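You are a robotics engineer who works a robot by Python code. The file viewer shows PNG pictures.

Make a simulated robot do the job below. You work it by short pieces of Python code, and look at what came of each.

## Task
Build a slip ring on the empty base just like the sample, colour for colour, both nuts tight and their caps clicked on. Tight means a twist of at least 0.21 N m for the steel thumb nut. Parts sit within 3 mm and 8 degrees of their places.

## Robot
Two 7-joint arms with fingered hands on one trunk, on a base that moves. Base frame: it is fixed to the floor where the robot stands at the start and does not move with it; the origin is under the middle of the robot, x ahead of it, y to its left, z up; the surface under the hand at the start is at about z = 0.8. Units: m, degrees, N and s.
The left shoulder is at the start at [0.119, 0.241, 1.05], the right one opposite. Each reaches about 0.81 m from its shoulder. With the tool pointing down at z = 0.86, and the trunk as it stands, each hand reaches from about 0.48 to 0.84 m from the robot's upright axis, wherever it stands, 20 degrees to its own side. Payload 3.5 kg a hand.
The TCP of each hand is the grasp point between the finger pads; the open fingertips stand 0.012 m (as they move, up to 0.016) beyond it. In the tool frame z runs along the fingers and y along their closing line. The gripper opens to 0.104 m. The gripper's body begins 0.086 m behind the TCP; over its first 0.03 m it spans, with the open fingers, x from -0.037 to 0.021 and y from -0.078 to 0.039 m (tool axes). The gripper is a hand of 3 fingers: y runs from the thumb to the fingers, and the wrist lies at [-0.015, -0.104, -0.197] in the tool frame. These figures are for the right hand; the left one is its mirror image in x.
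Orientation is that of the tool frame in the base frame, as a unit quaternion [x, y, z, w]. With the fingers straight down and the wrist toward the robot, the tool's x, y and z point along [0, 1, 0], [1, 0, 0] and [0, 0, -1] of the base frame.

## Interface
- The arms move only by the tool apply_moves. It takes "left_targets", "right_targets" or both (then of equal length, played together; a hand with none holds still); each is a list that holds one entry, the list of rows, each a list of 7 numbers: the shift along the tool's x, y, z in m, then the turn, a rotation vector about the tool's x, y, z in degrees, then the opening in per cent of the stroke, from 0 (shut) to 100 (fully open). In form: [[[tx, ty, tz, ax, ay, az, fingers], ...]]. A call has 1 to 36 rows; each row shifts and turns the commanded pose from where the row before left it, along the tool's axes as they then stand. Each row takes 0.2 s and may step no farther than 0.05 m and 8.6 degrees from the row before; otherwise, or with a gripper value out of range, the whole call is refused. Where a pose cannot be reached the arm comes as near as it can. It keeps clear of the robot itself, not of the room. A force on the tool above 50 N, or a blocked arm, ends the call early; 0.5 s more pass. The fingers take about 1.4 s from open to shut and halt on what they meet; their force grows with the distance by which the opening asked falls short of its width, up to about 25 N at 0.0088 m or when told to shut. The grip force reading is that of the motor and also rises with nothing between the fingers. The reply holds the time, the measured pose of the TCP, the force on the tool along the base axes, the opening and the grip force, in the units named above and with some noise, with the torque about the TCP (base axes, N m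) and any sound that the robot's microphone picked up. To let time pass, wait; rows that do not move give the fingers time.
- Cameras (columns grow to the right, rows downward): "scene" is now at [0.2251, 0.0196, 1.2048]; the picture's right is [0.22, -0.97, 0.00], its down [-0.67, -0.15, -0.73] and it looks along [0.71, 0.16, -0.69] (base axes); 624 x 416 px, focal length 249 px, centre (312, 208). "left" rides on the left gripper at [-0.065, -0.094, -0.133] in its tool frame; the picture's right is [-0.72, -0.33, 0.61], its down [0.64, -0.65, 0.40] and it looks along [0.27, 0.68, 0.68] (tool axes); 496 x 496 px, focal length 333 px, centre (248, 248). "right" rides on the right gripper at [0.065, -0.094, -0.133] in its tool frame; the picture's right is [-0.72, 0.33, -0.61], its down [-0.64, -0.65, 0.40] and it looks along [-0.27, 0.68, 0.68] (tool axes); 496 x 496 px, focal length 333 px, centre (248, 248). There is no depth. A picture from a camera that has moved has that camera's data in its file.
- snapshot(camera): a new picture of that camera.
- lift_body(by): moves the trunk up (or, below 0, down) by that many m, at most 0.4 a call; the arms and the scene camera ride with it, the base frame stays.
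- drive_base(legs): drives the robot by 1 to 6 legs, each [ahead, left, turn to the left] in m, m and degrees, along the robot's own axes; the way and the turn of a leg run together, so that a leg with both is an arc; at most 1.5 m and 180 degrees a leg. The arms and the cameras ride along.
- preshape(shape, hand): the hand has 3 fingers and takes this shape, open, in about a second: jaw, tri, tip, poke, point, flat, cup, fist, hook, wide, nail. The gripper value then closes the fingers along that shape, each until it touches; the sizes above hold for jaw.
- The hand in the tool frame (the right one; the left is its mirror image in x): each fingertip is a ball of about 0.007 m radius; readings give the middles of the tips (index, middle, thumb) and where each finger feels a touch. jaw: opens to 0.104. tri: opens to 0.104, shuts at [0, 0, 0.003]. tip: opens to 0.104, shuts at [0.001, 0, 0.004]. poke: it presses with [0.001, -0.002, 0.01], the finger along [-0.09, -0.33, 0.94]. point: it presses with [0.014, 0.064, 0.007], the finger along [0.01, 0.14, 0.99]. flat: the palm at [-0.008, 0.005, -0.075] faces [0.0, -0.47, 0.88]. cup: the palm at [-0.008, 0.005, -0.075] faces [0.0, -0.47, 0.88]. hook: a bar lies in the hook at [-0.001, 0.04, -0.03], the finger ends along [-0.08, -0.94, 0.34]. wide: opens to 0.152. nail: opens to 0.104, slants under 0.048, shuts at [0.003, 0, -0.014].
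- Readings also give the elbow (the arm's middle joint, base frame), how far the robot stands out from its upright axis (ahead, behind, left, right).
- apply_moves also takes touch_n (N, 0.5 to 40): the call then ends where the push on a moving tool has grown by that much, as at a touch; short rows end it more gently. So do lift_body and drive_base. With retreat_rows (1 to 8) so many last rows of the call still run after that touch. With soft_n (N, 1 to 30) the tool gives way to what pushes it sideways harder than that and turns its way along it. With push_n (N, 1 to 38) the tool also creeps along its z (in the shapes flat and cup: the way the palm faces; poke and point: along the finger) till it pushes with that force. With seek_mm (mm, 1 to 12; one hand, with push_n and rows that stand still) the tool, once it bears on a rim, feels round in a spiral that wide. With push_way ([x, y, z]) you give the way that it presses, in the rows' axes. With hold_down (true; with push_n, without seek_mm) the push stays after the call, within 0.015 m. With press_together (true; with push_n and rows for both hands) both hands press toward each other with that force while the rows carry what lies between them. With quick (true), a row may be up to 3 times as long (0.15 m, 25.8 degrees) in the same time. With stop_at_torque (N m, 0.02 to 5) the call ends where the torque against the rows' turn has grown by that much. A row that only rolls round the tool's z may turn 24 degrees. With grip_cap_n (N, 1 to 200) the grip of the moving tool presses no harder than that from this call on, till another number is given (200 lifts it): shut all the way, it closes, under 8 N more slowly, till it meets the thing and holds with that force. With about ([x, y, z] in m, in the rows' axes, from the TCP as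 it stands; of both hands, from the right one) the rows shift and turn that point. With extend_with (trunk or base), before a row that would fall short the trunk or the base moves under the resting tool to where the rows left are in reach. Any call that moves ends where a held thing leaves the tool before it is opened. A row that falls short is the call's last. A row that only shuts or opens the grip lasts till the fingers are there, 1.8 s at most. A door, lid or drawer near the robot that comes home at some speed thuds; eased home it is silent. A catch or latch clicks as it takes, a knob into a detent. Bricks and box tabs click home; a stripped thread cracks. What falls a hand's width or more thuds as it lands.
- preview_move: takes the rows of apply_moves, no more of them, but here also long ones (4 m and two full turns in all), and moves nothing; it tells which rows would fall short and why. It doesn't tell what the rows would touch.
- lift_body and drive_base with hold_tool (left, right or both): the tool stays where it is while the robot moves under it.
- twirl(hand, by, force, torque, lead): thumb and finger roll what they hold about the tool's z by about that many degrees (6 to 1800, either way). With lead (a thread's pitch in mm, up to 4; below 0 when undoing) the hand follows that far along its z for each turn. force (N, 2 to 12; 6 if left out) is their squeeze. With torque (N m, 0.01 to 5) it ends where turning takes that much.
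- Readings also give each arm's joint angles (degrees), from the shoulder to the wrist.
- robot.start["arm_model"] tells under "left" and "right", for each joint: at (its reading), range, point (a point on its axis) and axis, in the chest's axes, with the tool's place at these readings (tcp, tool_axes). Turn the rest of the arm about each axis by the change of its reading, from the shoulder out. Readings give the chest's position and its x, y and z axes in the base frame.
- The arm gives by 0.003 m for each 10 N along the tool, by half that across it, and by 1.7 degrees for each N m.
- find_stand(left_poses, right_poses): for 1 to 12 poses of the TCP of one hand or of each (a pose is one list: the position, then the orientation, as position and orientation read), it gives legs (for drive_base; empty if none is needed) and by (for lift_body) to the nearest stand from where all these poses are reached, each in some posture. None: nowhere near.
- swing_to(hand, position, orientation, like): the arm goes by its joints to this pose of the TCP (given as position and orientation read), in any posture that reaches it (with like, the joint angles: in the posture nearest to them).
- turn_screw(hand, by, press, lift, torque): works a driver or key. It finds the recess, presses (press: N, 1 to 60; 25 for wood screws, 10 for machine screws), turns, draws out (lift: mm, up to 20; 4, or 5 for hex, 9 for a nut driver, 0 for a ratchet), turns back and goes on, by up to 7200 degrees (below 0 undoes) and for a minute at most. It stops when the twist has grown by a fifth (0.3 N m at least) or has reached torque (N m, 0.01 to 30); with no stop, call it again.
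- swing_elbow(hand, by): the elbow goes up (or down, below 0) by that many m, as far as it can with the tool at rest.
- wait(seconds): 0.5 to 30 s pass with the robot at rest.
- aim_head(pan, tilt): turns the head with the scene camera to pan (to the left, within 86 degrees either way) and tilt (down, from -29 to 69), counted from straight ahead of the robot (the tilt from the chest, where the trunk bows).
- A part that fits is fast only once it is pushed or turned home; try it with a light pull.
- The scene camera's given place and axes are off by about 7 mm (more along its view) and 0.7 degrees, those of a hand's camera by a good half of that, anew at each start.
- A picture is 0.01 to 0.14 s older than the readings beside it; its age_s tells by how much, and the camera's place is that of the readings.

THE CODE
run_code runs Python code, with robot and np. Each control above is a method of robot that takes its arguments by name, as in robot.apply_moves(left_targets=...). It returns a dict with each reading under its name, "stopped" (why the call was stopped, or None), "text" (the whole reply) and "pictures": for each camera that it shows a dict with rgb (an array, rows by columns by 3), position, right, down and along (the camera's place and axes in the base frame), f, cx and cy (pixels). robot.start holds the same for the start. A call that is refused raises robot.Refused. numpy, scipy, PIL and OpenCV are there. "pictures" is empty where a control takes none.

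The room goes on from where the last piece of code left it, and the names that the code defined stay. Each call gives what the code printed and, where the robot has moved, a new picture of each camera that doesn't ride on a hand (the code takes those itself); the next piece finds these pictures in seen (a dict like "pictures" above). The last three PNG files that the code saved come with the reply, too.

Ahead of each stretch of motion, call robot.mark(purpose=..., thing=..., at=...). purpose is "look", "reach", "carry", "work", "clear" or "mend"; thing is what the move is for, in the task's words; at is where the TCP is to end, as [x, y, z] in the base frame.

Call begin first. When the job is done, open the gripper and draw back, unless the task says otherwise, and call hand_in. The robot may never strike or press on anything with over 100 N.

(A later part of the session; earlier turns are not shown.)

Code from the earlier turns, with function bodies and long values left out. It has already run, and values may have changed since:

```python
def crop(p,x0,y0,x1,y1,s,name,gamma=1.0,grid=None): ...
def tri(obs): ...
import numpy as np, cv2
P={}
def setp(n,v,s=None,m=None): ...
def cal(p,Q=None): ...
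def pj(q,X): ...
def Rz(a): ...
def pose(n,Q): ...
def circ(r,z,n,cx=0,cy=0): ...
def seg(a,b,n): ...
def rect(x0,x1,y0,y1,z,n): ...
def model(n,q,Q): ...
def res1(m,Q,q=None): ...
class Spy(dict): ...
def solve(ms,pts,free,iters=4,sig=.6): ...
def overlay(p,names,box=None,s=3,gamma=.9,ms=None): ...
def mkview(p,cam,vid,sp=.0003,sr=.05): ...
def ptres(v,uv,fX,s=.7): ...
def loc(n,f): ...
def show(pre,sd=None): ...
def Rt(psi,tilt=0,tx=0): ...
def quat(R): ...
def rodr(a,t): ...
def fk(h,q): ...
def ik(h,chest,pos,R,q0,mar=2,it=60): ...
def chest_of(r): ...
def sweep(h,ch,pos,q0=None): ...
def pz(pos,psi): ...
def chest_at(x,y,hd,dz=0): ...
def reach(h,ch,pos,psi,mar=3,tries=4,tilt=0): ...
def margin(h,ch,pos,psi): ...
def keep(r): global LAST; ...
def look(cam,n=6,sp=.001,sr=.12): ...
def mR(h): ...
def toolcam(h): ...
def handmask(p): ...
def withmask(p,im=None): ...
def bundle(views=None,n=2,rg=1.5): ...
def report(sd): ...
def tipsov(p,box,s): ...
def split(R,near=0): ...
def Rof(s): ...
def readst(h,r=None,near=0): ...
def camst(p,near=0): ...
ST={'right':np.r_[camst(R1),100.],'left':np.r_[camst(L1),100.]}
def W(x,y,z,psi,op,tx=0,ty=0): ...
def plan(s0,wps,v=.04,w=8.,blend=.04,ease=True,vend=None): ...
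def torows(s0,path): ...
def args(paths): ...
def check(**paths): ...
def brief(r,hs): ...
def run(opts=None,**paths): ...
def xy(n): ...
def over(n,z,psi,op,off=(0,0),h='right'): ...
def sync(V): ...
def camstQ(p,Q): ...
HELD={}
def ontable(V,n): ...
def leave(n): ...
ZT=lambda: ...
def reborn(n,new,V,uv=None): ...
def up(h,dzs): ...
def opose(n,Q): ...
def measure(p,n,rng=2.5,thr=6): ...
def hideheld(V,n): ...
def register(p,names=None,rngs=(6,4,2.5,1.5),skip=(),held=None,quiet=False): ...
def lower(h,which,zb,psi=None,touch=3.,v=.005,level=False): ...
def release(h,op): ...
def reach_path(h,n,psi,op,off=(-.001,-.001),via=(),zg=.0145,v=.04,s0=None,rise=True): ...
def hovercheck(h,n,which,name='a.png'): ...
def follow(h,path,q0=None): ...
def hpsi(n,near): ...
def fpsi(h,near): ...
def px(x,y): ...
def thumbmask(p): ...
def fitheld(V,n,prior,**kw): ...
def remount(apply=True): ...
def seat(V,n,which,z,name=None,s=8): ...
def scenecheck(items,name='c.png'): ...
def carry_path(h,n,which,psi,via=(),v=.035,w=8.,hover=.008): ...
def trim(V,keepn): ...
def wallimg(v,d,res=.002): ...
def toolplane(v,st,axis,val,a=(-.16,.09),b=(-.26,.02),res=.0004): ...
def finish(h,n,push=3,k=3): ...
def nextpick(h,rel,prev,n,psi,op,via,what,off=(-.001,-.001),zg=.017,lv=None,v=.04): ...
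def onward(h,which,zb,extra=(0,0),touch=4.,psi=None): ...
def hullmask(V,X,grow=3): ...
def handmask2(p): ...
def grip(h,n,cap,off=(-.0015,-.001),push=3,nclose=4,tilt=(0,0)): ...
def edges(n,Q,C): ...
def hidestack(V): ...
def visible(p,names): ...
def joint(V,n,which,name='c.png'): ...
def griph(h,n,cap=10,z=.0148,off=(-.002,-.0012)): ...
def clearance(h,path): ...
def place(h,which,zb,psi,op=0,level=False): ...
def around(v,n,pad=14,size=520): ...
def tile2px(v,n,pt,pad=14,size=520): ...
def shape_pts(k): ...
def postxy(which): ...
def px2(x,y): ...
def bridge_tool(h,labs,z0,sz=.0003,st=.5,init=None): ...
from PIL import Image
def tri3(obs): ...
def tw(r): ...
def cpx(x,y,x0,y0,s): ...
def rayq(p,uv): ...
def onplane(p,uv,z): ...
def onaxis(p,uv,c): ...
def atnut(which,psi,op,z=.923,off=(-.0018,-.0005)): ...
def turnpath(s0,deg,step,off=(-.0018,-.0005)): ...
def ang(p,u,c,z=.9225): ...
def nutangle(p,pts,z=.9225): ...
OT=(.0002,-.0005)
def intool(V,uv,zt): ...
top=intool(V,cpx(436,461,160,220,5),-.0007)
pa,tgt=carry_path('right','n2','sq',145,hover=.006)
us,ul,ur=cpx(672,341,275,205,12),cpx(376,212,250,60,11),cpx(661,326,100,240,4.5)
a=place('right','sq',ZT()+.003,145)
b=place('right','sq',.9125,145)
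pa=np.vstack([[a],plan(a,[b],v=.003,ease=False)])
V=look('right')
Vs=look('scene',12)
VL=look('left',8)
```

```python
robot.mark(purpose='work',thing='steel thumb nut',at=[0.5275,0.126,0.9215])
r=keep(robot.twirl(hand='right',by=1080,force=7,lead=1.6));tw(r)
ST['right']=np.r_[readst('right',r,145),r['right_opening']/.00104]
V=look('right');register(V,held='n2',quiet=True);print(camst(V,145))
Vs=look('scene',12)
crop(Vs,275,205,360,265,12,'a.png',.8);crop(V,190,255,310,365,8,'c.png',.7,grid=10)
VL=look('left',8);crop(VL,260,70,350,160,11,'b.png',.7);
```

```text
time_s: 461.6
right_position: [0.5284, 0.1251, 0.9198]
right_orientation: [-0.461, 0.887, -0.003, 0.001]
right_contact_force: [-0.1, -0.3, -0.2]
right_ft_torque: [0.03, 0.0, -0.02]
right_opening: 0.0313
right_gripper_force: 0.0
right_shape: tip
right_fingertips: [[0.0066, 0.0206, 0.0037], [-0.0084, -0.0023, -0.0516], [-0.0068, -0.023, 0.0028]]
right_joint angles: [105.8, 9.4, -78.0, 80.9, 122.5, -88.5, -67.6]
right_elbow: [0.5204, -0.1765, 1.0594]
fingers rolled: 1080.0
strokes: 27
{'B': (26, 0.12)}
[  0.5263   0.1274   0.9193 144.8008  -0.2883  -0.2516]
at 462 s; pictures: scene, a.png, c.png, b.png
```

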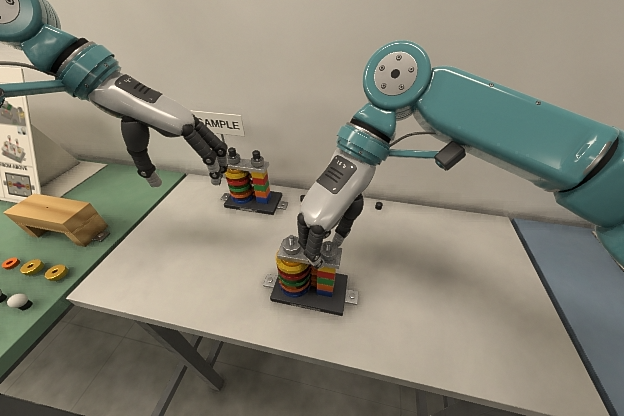

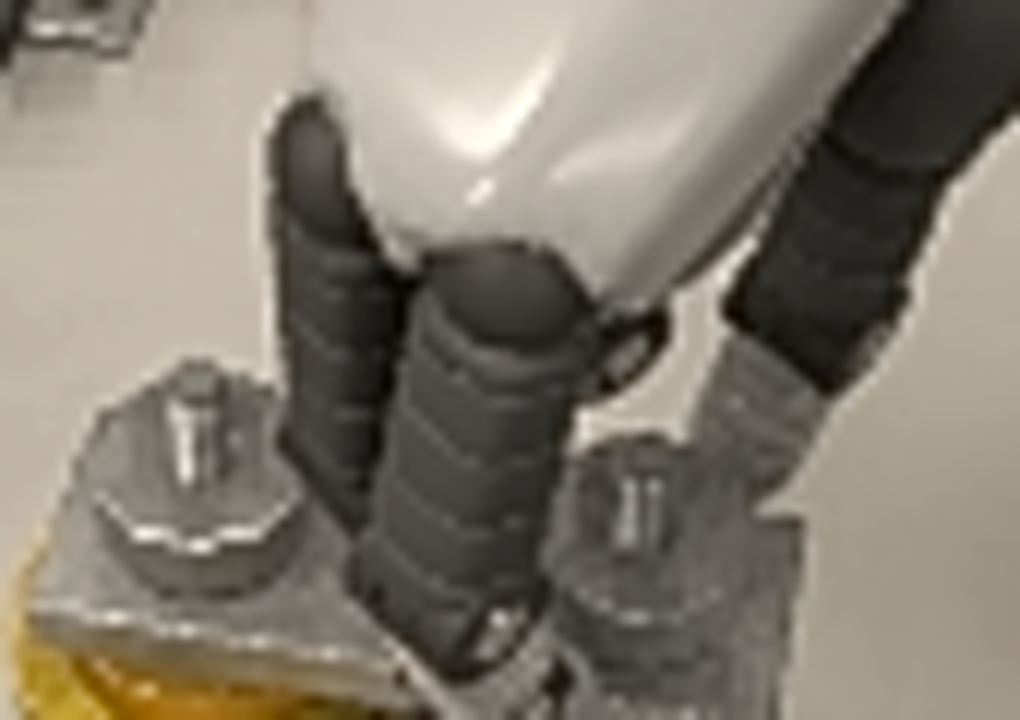

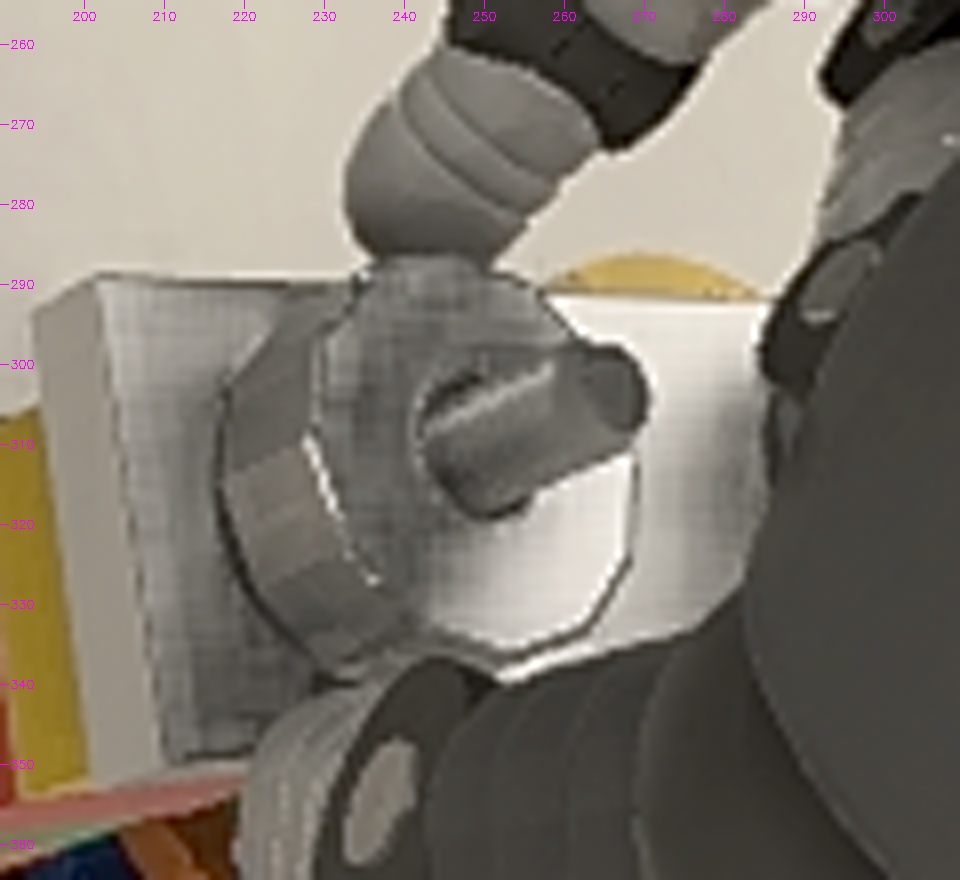

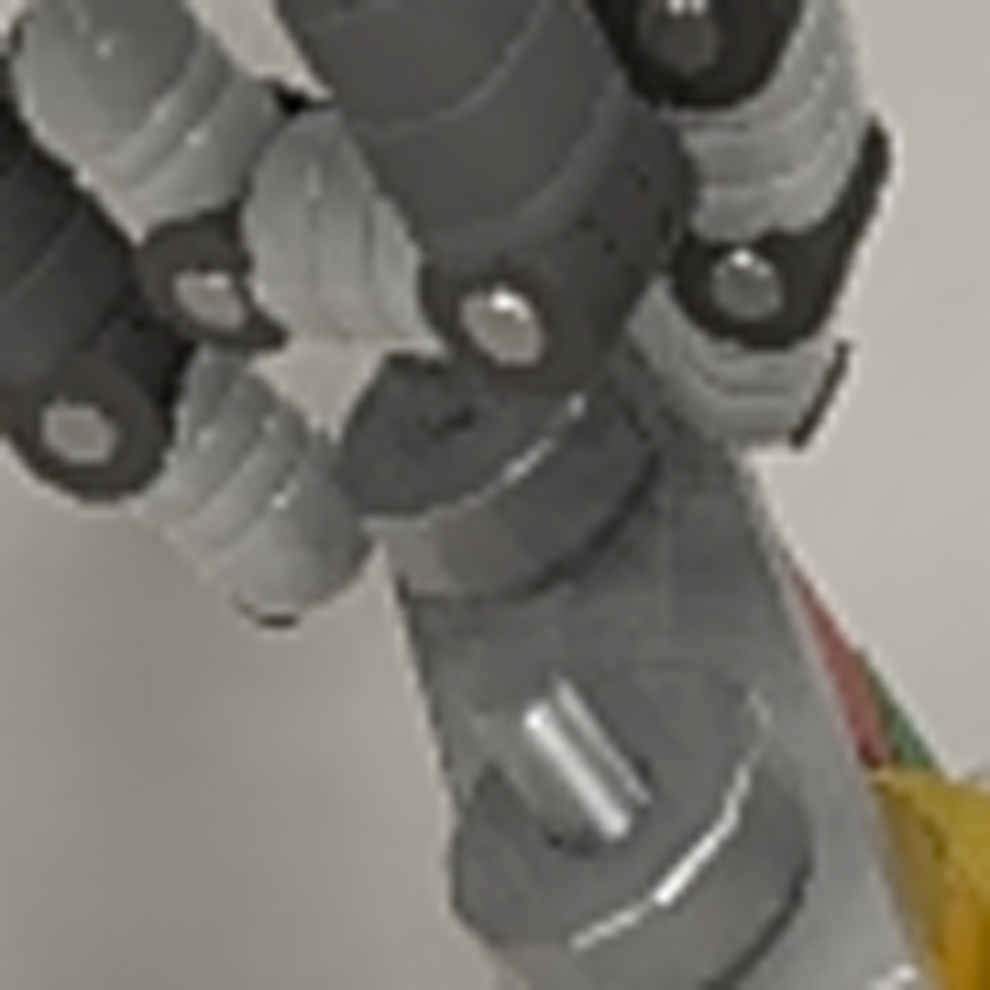

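```python
def tilted(s,t=-3.):
    s=s.copy();s[4:6]=t*np.array([-np.sin(np.radians(s[3])),np.cos(np.radians(s[3]))]);return s
nut_t=intool(V,cpx(484,446,190,255,8),-(.9225-.9196));print('nut in tool',nut_t)
ST['right'][:3]=np.r_[postxy('sq'),.9225]-Rof(ST['right'])@nut_t;print(ST['right'])
s=ST['right'].copy();u=atnut('sq',155,45,.947,OT)
robot.mark(purpose='reach',thing='steel thumb nut',at=[float(x) for x in atnut('sq',160,42,.922,OT)[:3]])
r=run(right=plan(s,[u],v=.012))
r=keep(robot.preshape(shape='tri',hand='right'));ST['right'][6]=100
g=tilted(atnut('sq',160,42,.9228,OT));m=tilted(atnut('sq',159,55,.936,OT),-2)
pa=plan(ST['right'],[m,g],v=.012,blend=.008)
if check(right=pa):
    r=run(right=pa);print(r['right_fingertips'])
    V=look('right');register(V,quiet=True);print(camst(V,160),g)
    Image.fromarray(overlay(V,V['objs']+['tsq'],(100,200,350,450),4,.8)).save('a.png');crop(V,190,255,310,365,8,'c.png',.7,grid=10)
```

```text
nut in tool [-0.0004 -0.001  -0.0029]
[  0.5275   0.1253   0.9196 144.9245  -0.2523  -0.2603  30.0962]
right t 462.8 read [  0.5295   0.1269   0.9474 155.1883   0.2199  -0.1313] est [  0.5281   0.1255   0.947  155.       0.       0.      45.    ] F [-0.5, 0.2, -0.6] open 0.0454 grip 0.1 q [108.0, 5.0, -75.6, 73.7, 125.1, -97.8, -76.2]
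  {"right joints allow a turn about the tool's z of": [260.0, -90.0]}
right 6 rows; near: {'sq': (0.012, 'thumb'), 'rd': (0.024, 'fing')}
right t 465.4 read [  0.5278   0.125    0.9235 159.9559   0.9866   2.7886] est [  0.5281   0.1255   0.9228 160.       1.0261   2.8191  42.    ] F [-0.2, -0.5, -0.7] open 0.0468 grip 4.0 q [104.5, 3.3, -75.9, 70.5, 124.8, -100.3, -82.4]
  {"right joints allow a turn about the tool's z of": [260.0, -80.0]}
[[0.0086, 0.0298, 0.0044], [-0.0088, 0.0293, 0.0041], [0.0001, -0.0328, 0.0034]]
{'B': (10, 0.13), 'tsq': (8, 0.56)}
[  0.5267   0.1274   0.9228 160.1676   0.9469   2.7926] [  0.5281   0.1255   0.9228 160.       1.0261   2.8191  42.    ]
at 465 s; pictures: scene, a.png, c.png
```

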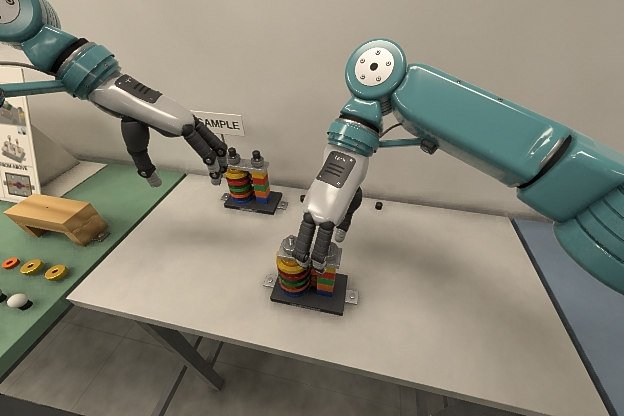

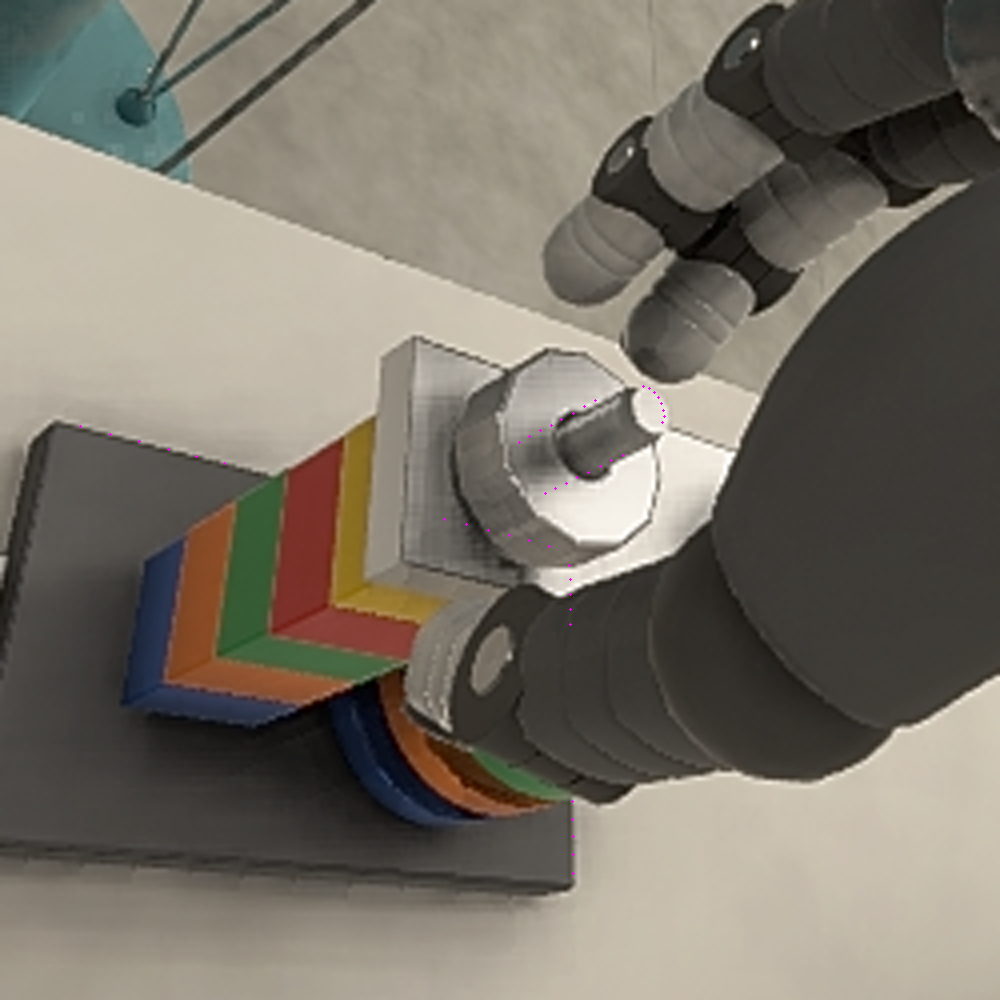

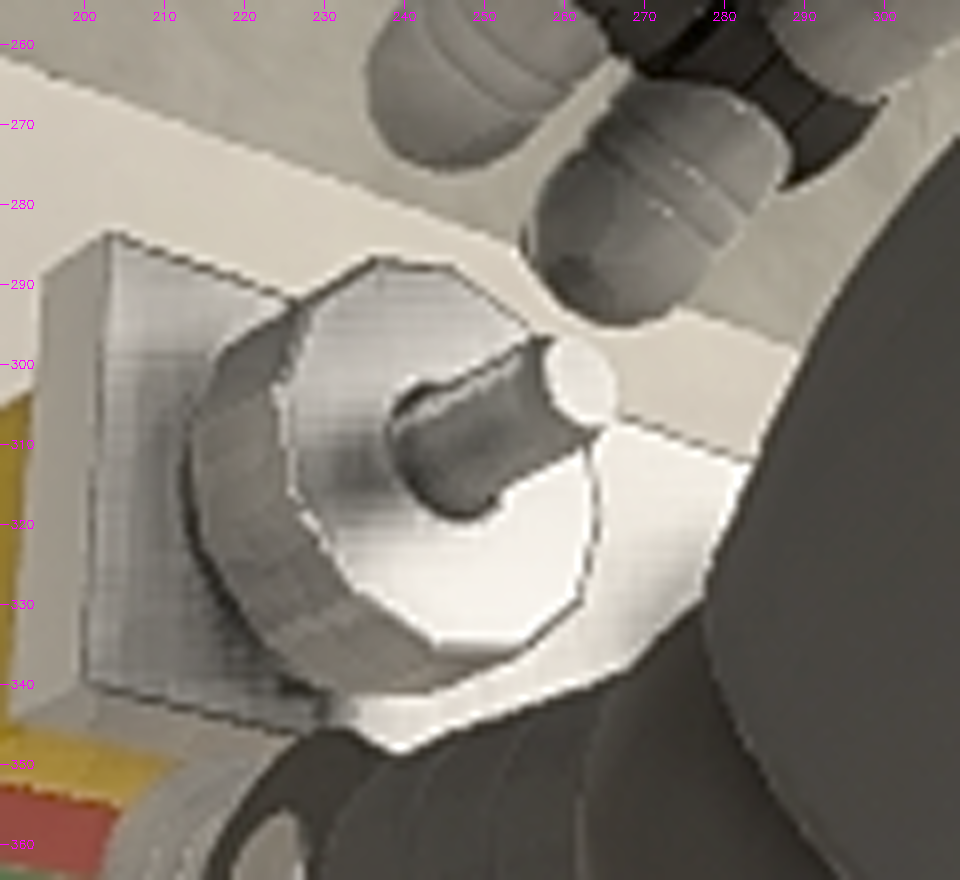

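```python
pts=[cpx(*u,190,255,8) for u in[(378,257),(452,267),(600,515),(580,602),(523,648),(440,643),(355,585),(293,487),(278,385),(310,297)]]
for z in(.9215,.9225,.9235): print(z,nutangle(V,pts,z))
a0,c0,_=nutangle(V,pts,.9225)
pos,R=camstQ(V,P);nt=R.T@(np.r_[c0,.9225]-pos);print('nut top in tool',nt)
st=camst(V,160);ST['right'][:6]=st;ST['right'][:2]+=postxy('sq')-c0;print(ST['right'])
g=tilted(atnut('sq',160,42,.9217,(0,.0003)));c=g.copy();c[6]=0
robot.mark(purpose='work',thing='steel thumb nut',at=[float(x) for x in g[:3]])
r=run(dict(grip_cap_n=22),right=np.array([g,c,c,c,c]));print(r['right_fingertips'],r['right_ft_torque'])
V=look('right');crop(V,170,240,320,390,6,'c.png',.7,grid=10);
```

```text
0.9215 (array([28.2,  0.2, 27.2, 27.5, 29.6, 29.8, 29.2, 28.6,  0.5, 29.4]), array([0.5266, 0.1275]), 0.0138)
0.9225 (array([28.2,  0.2, 27.2, 27.5, 29.6, 29.8, 29.2, 28.6,  0.5, 29.4]), array([0.5272, 0.1268]), 0.0137)
0.9235 (array([28.2,  0.2, 27.2, 27.5, 29.6, 29.8, 29.2, 28.6,  0.5, 29.4]), array([0.5278, 0.126 ]), 0.0136)
nut top in tool [ 0.0004 -0.0006  0.0002]
[  0.5281   0.1257   0.9228 160.1676   0.9469   2.7926  42.    ]
right t 467.8 read [  0.5312   0.1243   0.9237 160.0497   1.1433   2.7597] est [  0.5288   0.125    0.9217 160.       1.0261   2.8191   0.    ] F [2.0, -0.9, 4.8] open 0.0105 grip 22.4 q [104.5, 3.5, -75.8, 70.4, 124.7, -100.5, -82.7]
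  {'left_mean force': [-0.03, 0.08, -0.05], 'right_mean force': [0.18, -0.73, 3.6], 'right_touch': [[0.0083, 0.0109, 0.0037], [-0.0057, 0.0109, 0.0102], [-0.0007, -0.0124, 0.0032]], "right joints allow a turn about the tool's z of": [260.0, -80.0]}
[[0.0092, 0.0109, 0.0039], [-0.01, 0.0131, 0.0042], [0.0002, -0.0137, 0.003]] [0.09, 0.07, -0.01]
at 468 s; pictures: scene, c.png
```

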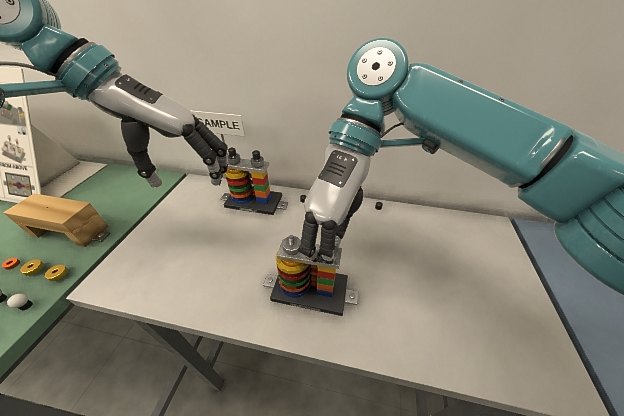

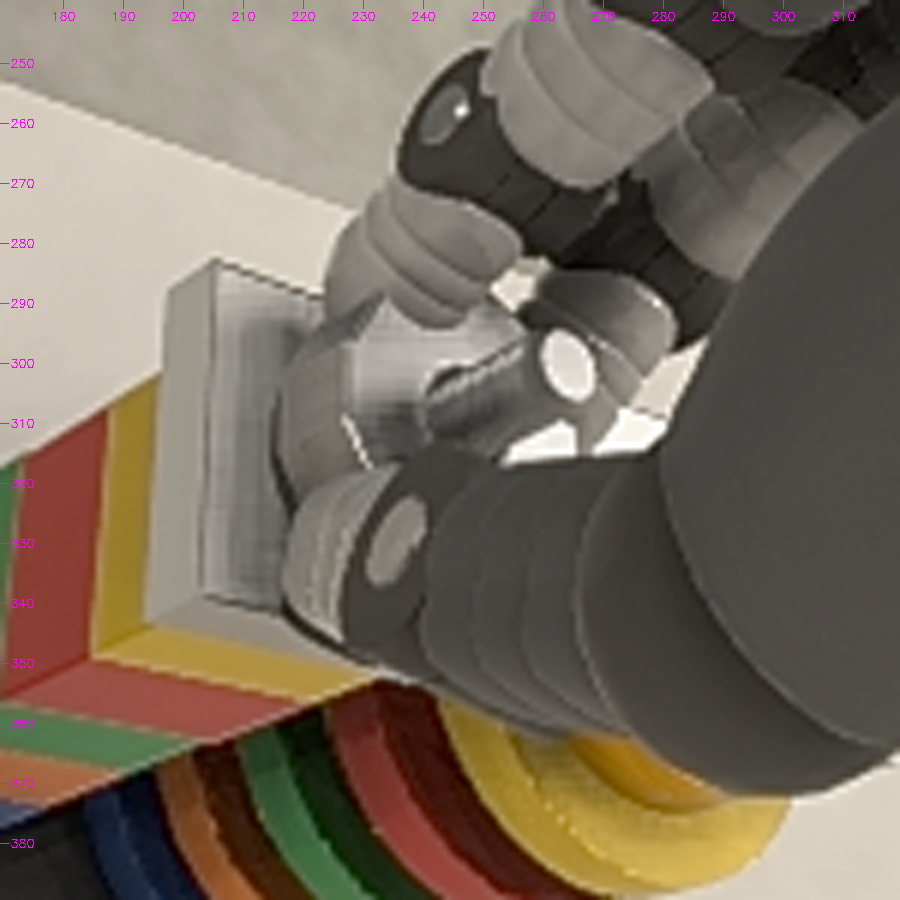

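```python
Vg=V
def turn2(s0,deg,step,dz=0.,t=-3.):
    out=[]
    for k in range(1,int(round(deg/step))+1):
        s=s0.copy();s[3]=s0[3]-k*step;s[2]+=dz*min(1,k/2);out.append(tilted(s,t))
    return np.array(out)
pa=turn2(ST['right'],60,5,.0006)
if check(right=pa):
    r=run(dict(stop_at_torque=.27,grip_cap_n=24),right=pa);print(r['right_ft_torque'],r['right_fingertips'])
V=look('right');crop(V,170,240,320,390,6,'c.png',.7,grid=10)
VL=look('left',8);crop(VL,260,70,350,160,11,'b.png',.7);
```

```text
right 12 rows; near: {'sq': (0.004, 'thumb'), 'rd': (0.013, 'pip')}
right t 474.6 read [ 0.5311  0.124   0.924  99.9842  3.5185  0.5374] est [  0.5288   0.125    0.9223 100.       2.9544   0.5209   0.    ] F [2.1, -3.8, 1.4] open 0.0062 grip 23.8 q [109.7, 25.4, -82.8, 105.6, 108.0, -58.8, -19.1]
  {'right_touch': [[0.01, 0.011, 0.0038], [-0.0076, 0.0089, 0.0086], [0.0007, -0.0117, 0.003]], "right joints allow a turn about the tool's z of": [200.0, -150.0]}
[0.08, -0.08, -0.05] [[0.0107, 0.0118, 0.0033], [-0.0108, 0.0101, 0.0033], [0.0001, -0.0123, 0.0036]]
at 475 s; pictures: scene, c.png, b.png
```

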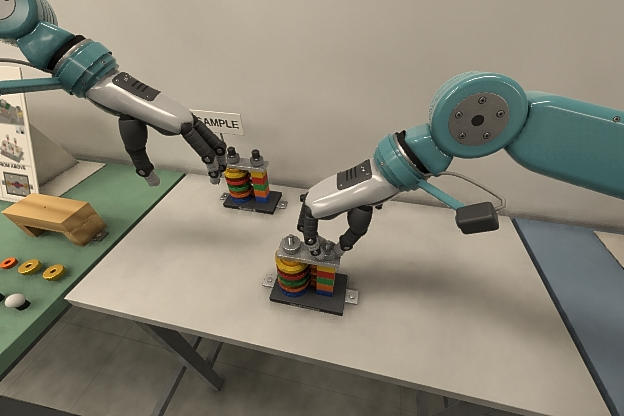

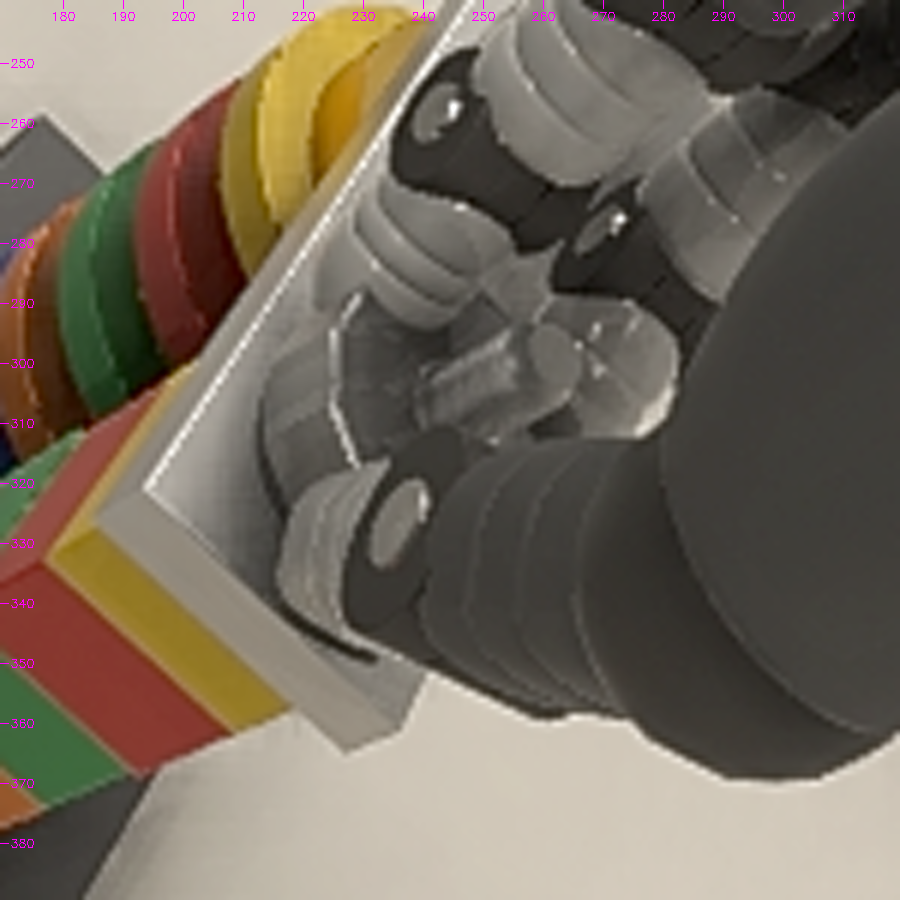

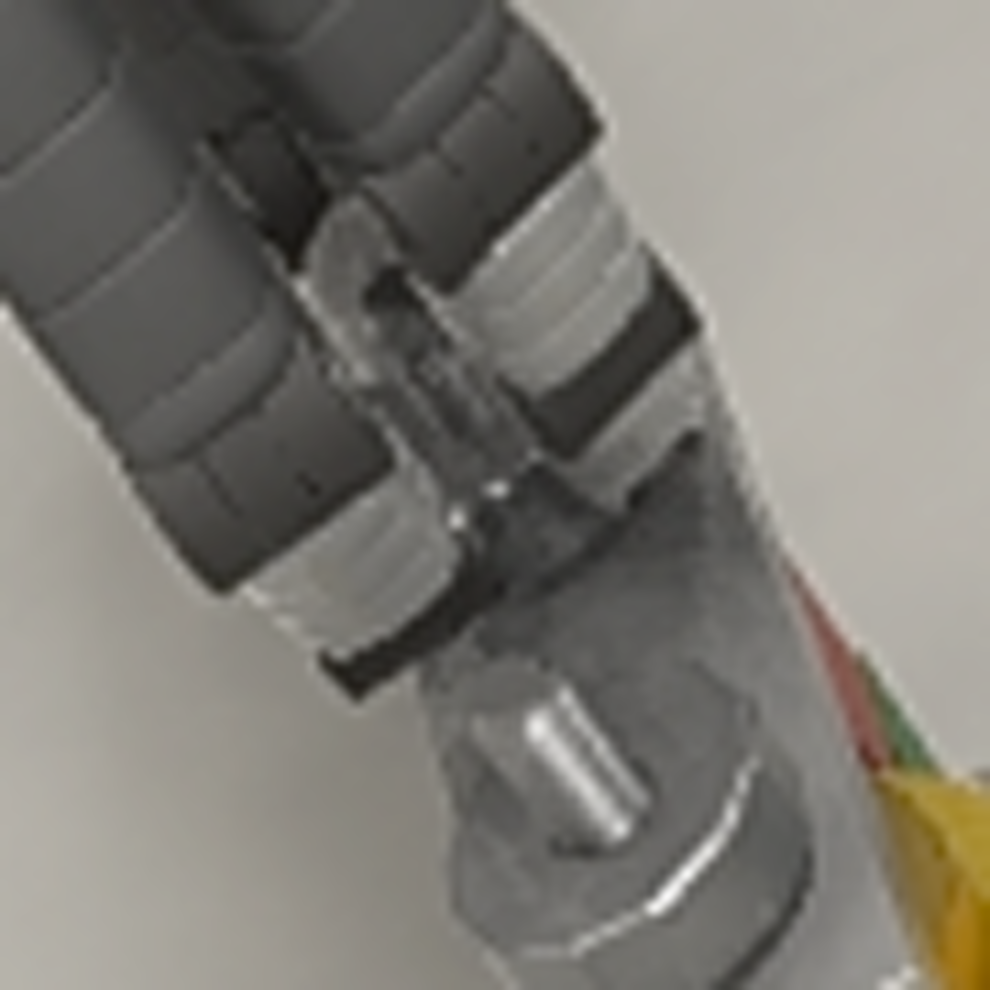

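```python
pa=turn2(ST['right'],100,6.25)
if check(right=pa):
    r=run(dict(stop_at_torque=.13,grip_cap_n=15),right=pa);print(r['right_ft_torque'],r['right_fingertips'])
V=look('right');crop(V,170,240,320,390,6,'c.png',.7,grid=10)
VL=look('left',8);crop(VL,260,70,350,160,11,'b.png',.7);
```

```text
right 16 rows; near: {'sq': (0.003, 'thumb'), 'rd': (0.013, 'pip')}
right t 482.8 read [ 0.5278  0.1267  0.9223  8.5985  0.8772 -3.0216] est [ 0.5278  0.1267  0.9223  8.5985  0.8772 -3.0216  0.    ] F [-1.5, 0.6, 0.4] open 0.0049 grip 15.1 q [126.3, 8.6, -93.2, 121.4, 68.8, -91.0, 108.3]
STOPPED stopped in row 16 (right hand): the torque grew by the amount asked; the commanded pose is now the measured one {'right_touch': [[0.0095, 0.008, 0.0044], [-0.0087, 0.0119, 0.0061], [-0.0033, -0.0124, 0.0036]], "right joints allow a turn about the tool's z of": [100.0, -250.0], 'stopped in row 16 (right hand)': 'the torque grew by the amount asked; the commanded pose is now the measured one'}
[-0.02, -0.05, 0.1] [[0.0105, 0.0098, 0.0038], [-0.0095, 0.012, 0.0048], [-0.0048, -0.0127, 0.0032]]
at 483 s; pictures: scene, c.png, b.png
```

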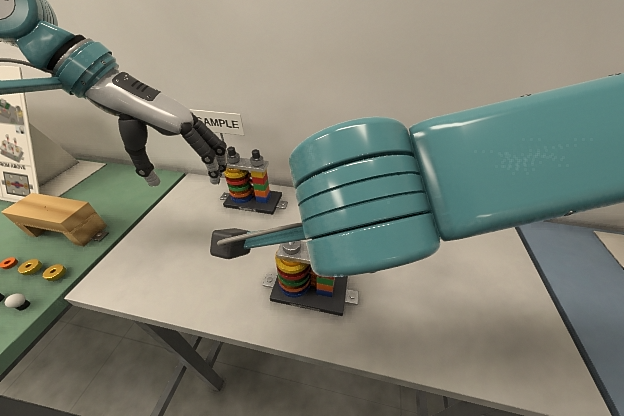

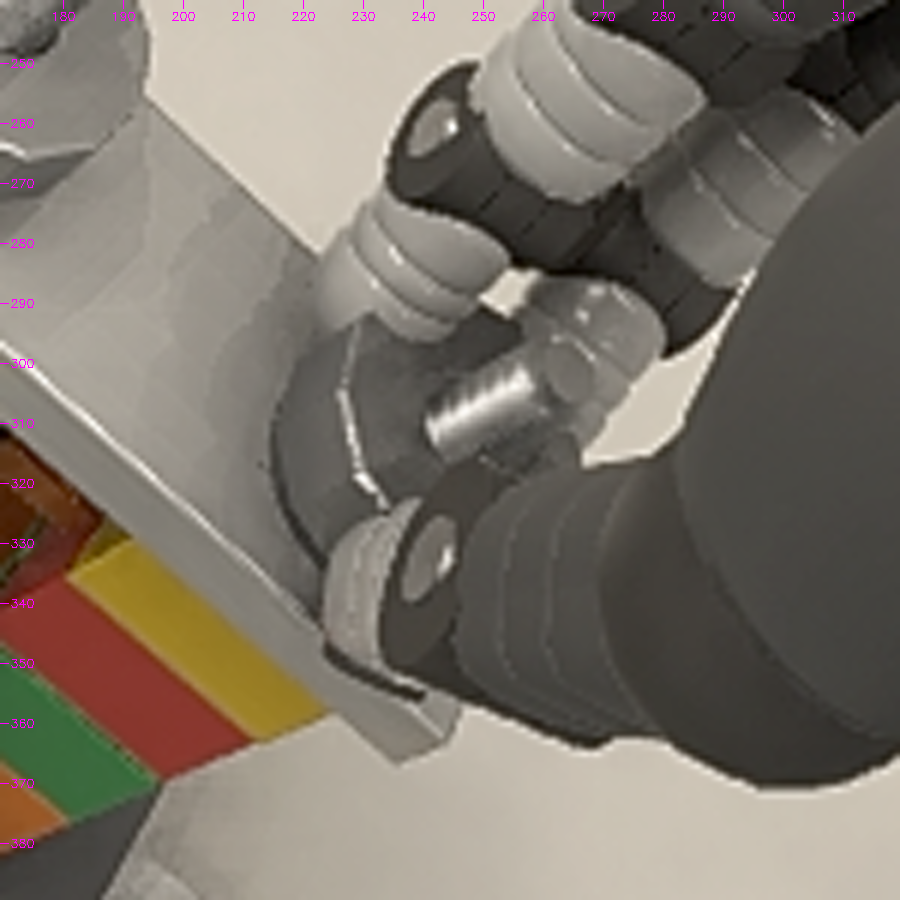

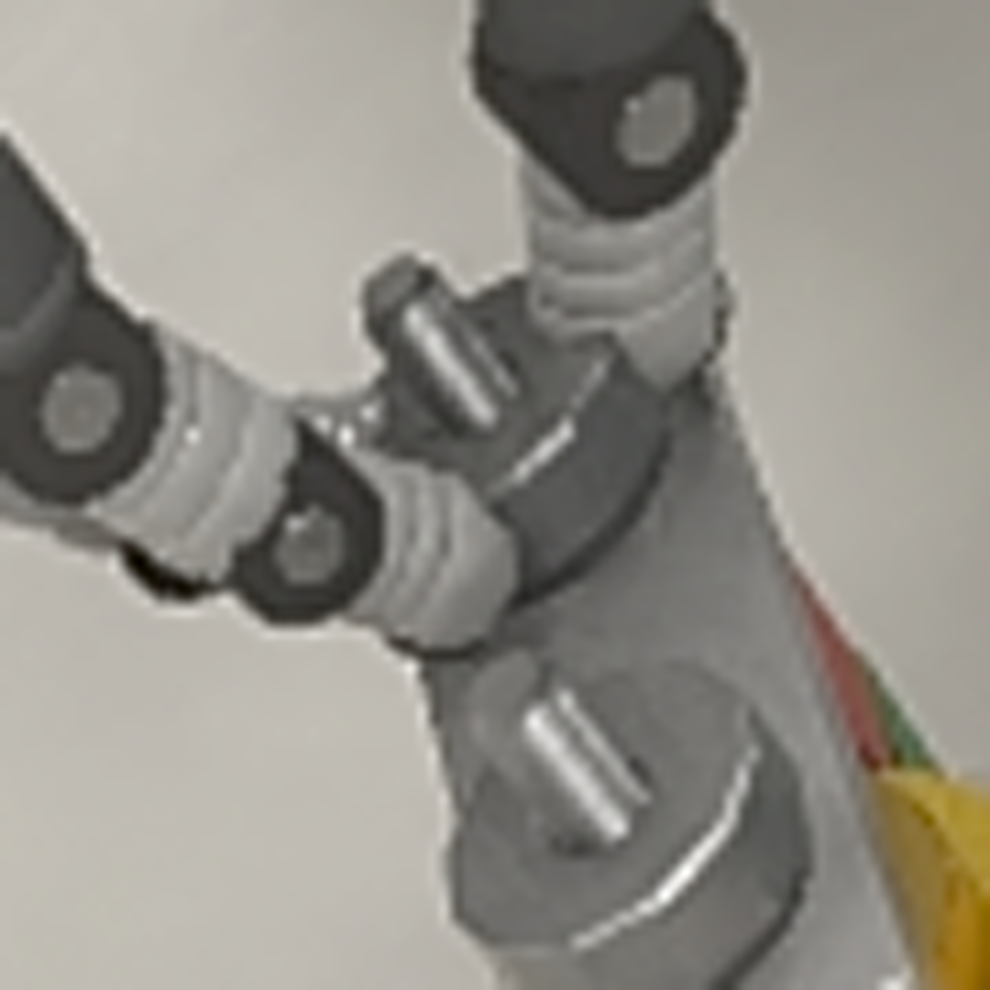

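```python
s=ST['right'].copy();s[6]=36
g=tilted(atnut('sq',48,38,.9222,(0,.0003)))
pa=np.vstack([[s],[s],plan(s,[g],w=8.3)])
r=release('right',36)
pa=plan(ST['right'],[g],w=8.3)
r=run(right=pa);print(r['right_fingertips'])
V=look('right');register(V,quiet=True);print(camst(V,48),g)
Image.fromarray(overlay(V,V['objs']+['tsq'],(100,200,350,450),4,.8)).save('a.png');crop(V,190,255,310,365,8,'c.png',.7,grid=10)
VL=look('left',8);crop(VL,260,70,350,160,11,'b.png',.7);
```

```text
right t 484.4 read [ 0.5282  0.1263  0.9222  8.4369  1.0108 -2.6881] est [ 0.5278  0.1267  0.9223  8.5985  0.8772 -3.0216 36.    ] F [-1.7, -0.3, 0.4] open 0.0371 grip 0.1 q [126.2, 8.6, -93.2, 121.4, 68.8, -91.0, 108.3]
  {'left_mean force': [-0.07, -0.11, -0.07], 'right_mean force': [-0.35, 0.68, 0.29], "right joints allow a turn about the tool's z of": [100.0, -250.0]}
right t 486.1 read [ 0.5285  0.1258  0.9235 48.1636  2.6032 -1.8536] est [ 0.5283  0.1249  0.9222 48.      2.2294 -2.0074 38.    ] F [-1.4, -0.1, 0.1] open 0.0392 grip 0.1 q [121.4, 23.6, -91.5, 124.5, 68.7, -64.6, 64.4]
  {"right joints allow a turn about the tool's z of": [150.0, -210.0]}
[[0.0084, 0.026, 0.0041], [-0.0091, 0.0266, 0.0042], [-0.0002, -0.027, 0.0036]]
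{'B': (30, 0.11), 'trd': (24, 0.28), 'tsq': (12, 0.44)}
[ 0.5293  0.1254  0.9238 48.1653  2.5827 -2.0131] [ 0.5283  0.1249  0.9222 48.      2.2294 -2.0074 38.    ]
at 486 s; pictures: scene, a.png, c.png, b.png
```

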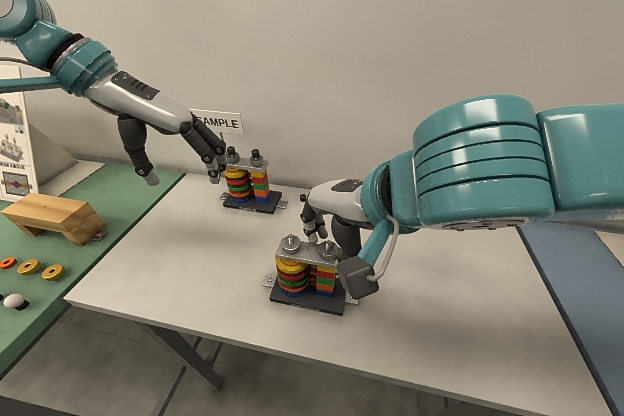

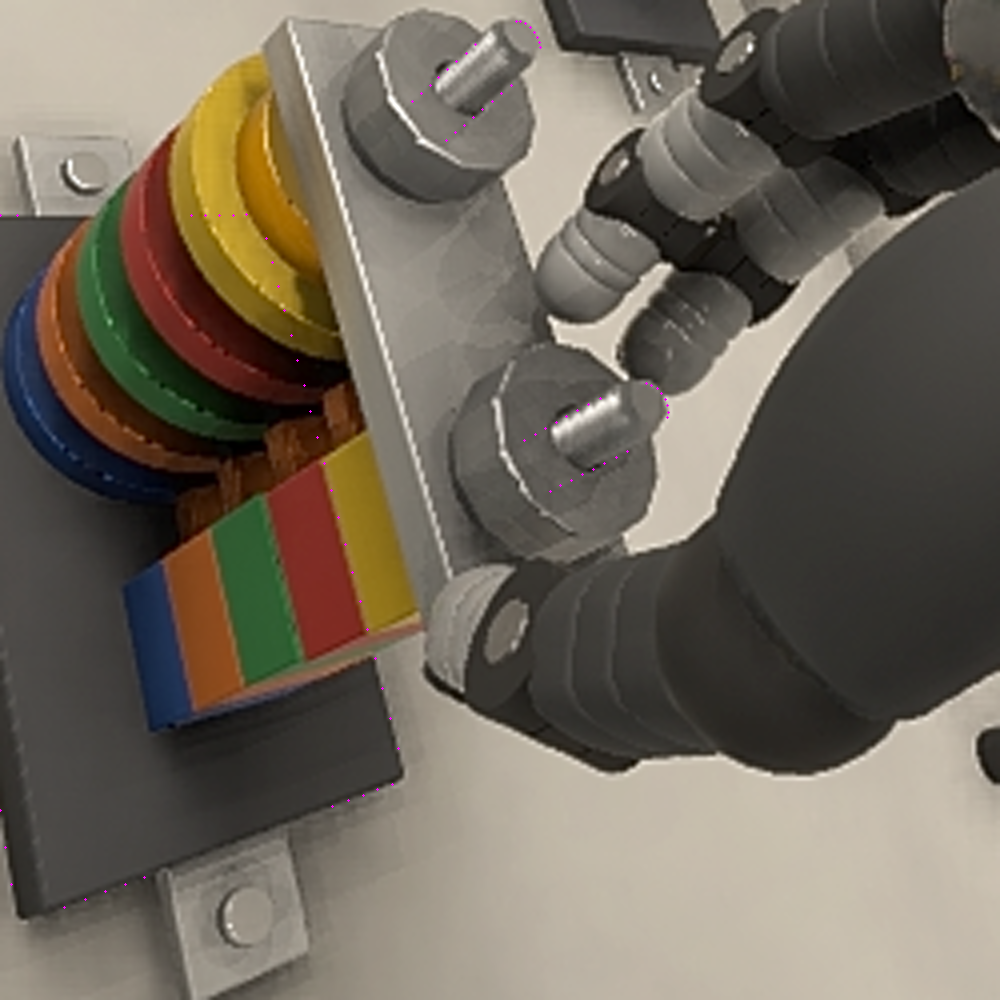

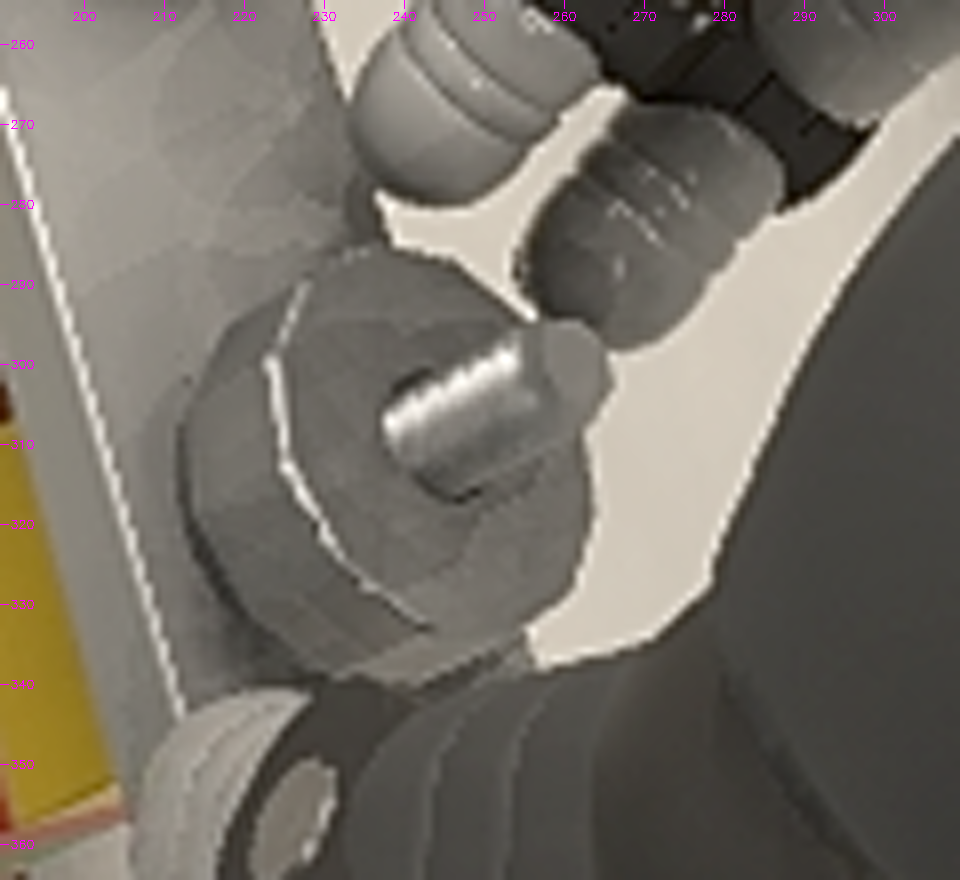

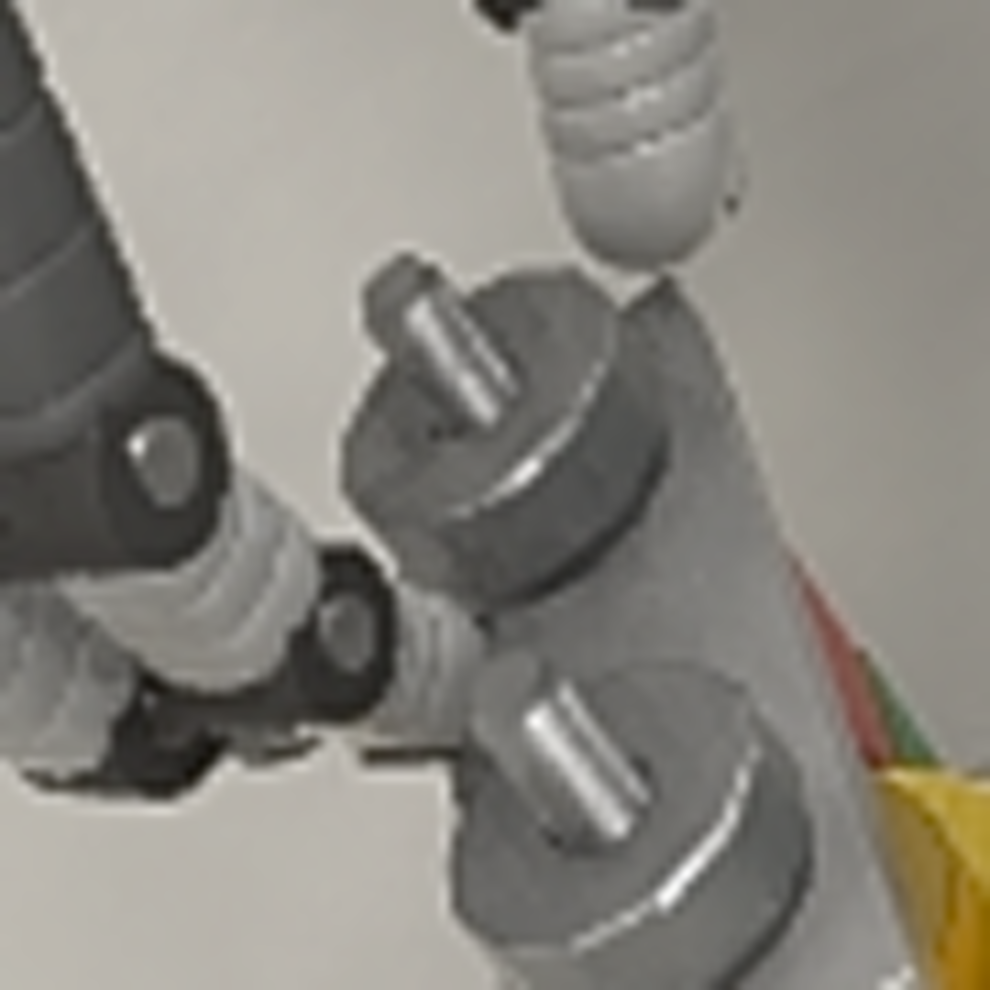

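```python
pts=[cpx(*u,190,255,8) for u in[(305,280),(270,360),(286,465),(345,565),(432,630),(575,587),(594,500),(447,260)]]
a0,c0,R0=nutangle(V,pts,.9225);print(a0,c0,R0,postxy('sq'))
sync(V);ST['right'][:2]+=postxy('sq')-c0
g=tilted(atnut('sq',48,38,.9222,(-.0005,.0003)));c=g.copy();c[6]=0
r=run(dict(grip_cap_n=24),right=np.array([g,c,c,c]));print(r['right_fingertips'],r['right_ft_torque'])
pa=turn2(ST['right'],48,4)
if abs(r['right_ft_torque'][2])<.08 and check(right=pa):
    r=run(dict(stop_at_torque=.27),right=pa);print(r['right_ft_torque'],r['right_fingertips'])
V=look('right');register(V,quiet=True);print(camst(V,30));crop(V,190,255,310,365,8,'c.png',.7,grid=10)
VL=look('left',8);crop(VL,260,70,350,160,11,'b.png',.7);
```

```text
[5.6 5.1 4.4 5.4 7.3 6.5 6.1 7.2] [0.5292 0.1264] 0.0138 [0.5285 0.1251]
right t 488.3 read [ 0.5263  0.129   0.923  48.6329  2.2238 -1.5748] est [ 0.5279  0.1253  0.9222 48.      2.2294 -2.0074  0.    ] F [-2.9, 6.9, 0.2] open 0.0095 grip 24.0 q [121.4, 22.8, -91.5, 124.0, 69.2, -64.7, 64.1]
  {'left_mean force': [-0.04, 0.17, -0.11], 'right_mean force': [1.49, 4.53, 1.89], 'right_touch': [[0.0078, 0.0042, 0.0027], [-0.0134, 0.0089, 0.0038], [-0.0005, -0.0146, 0.0011]], "right joints allow a turn about the tool's z of": [150.0, -210.0]}
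[[0.0091, 0.005, 0.0028], [-0.0143, 0.0099, 0.0045], [0.0002, -0.0158, 0.0016]] [0.05, -0.04, 0.13]
{'B': (29, 0.13), 'trd': (22, 0.44)}
[ 0.5265  0.1298  0.9229 48.6304  2.1326 -1.5945]
at 488 s; pictures: scene, c.png, b.png
```

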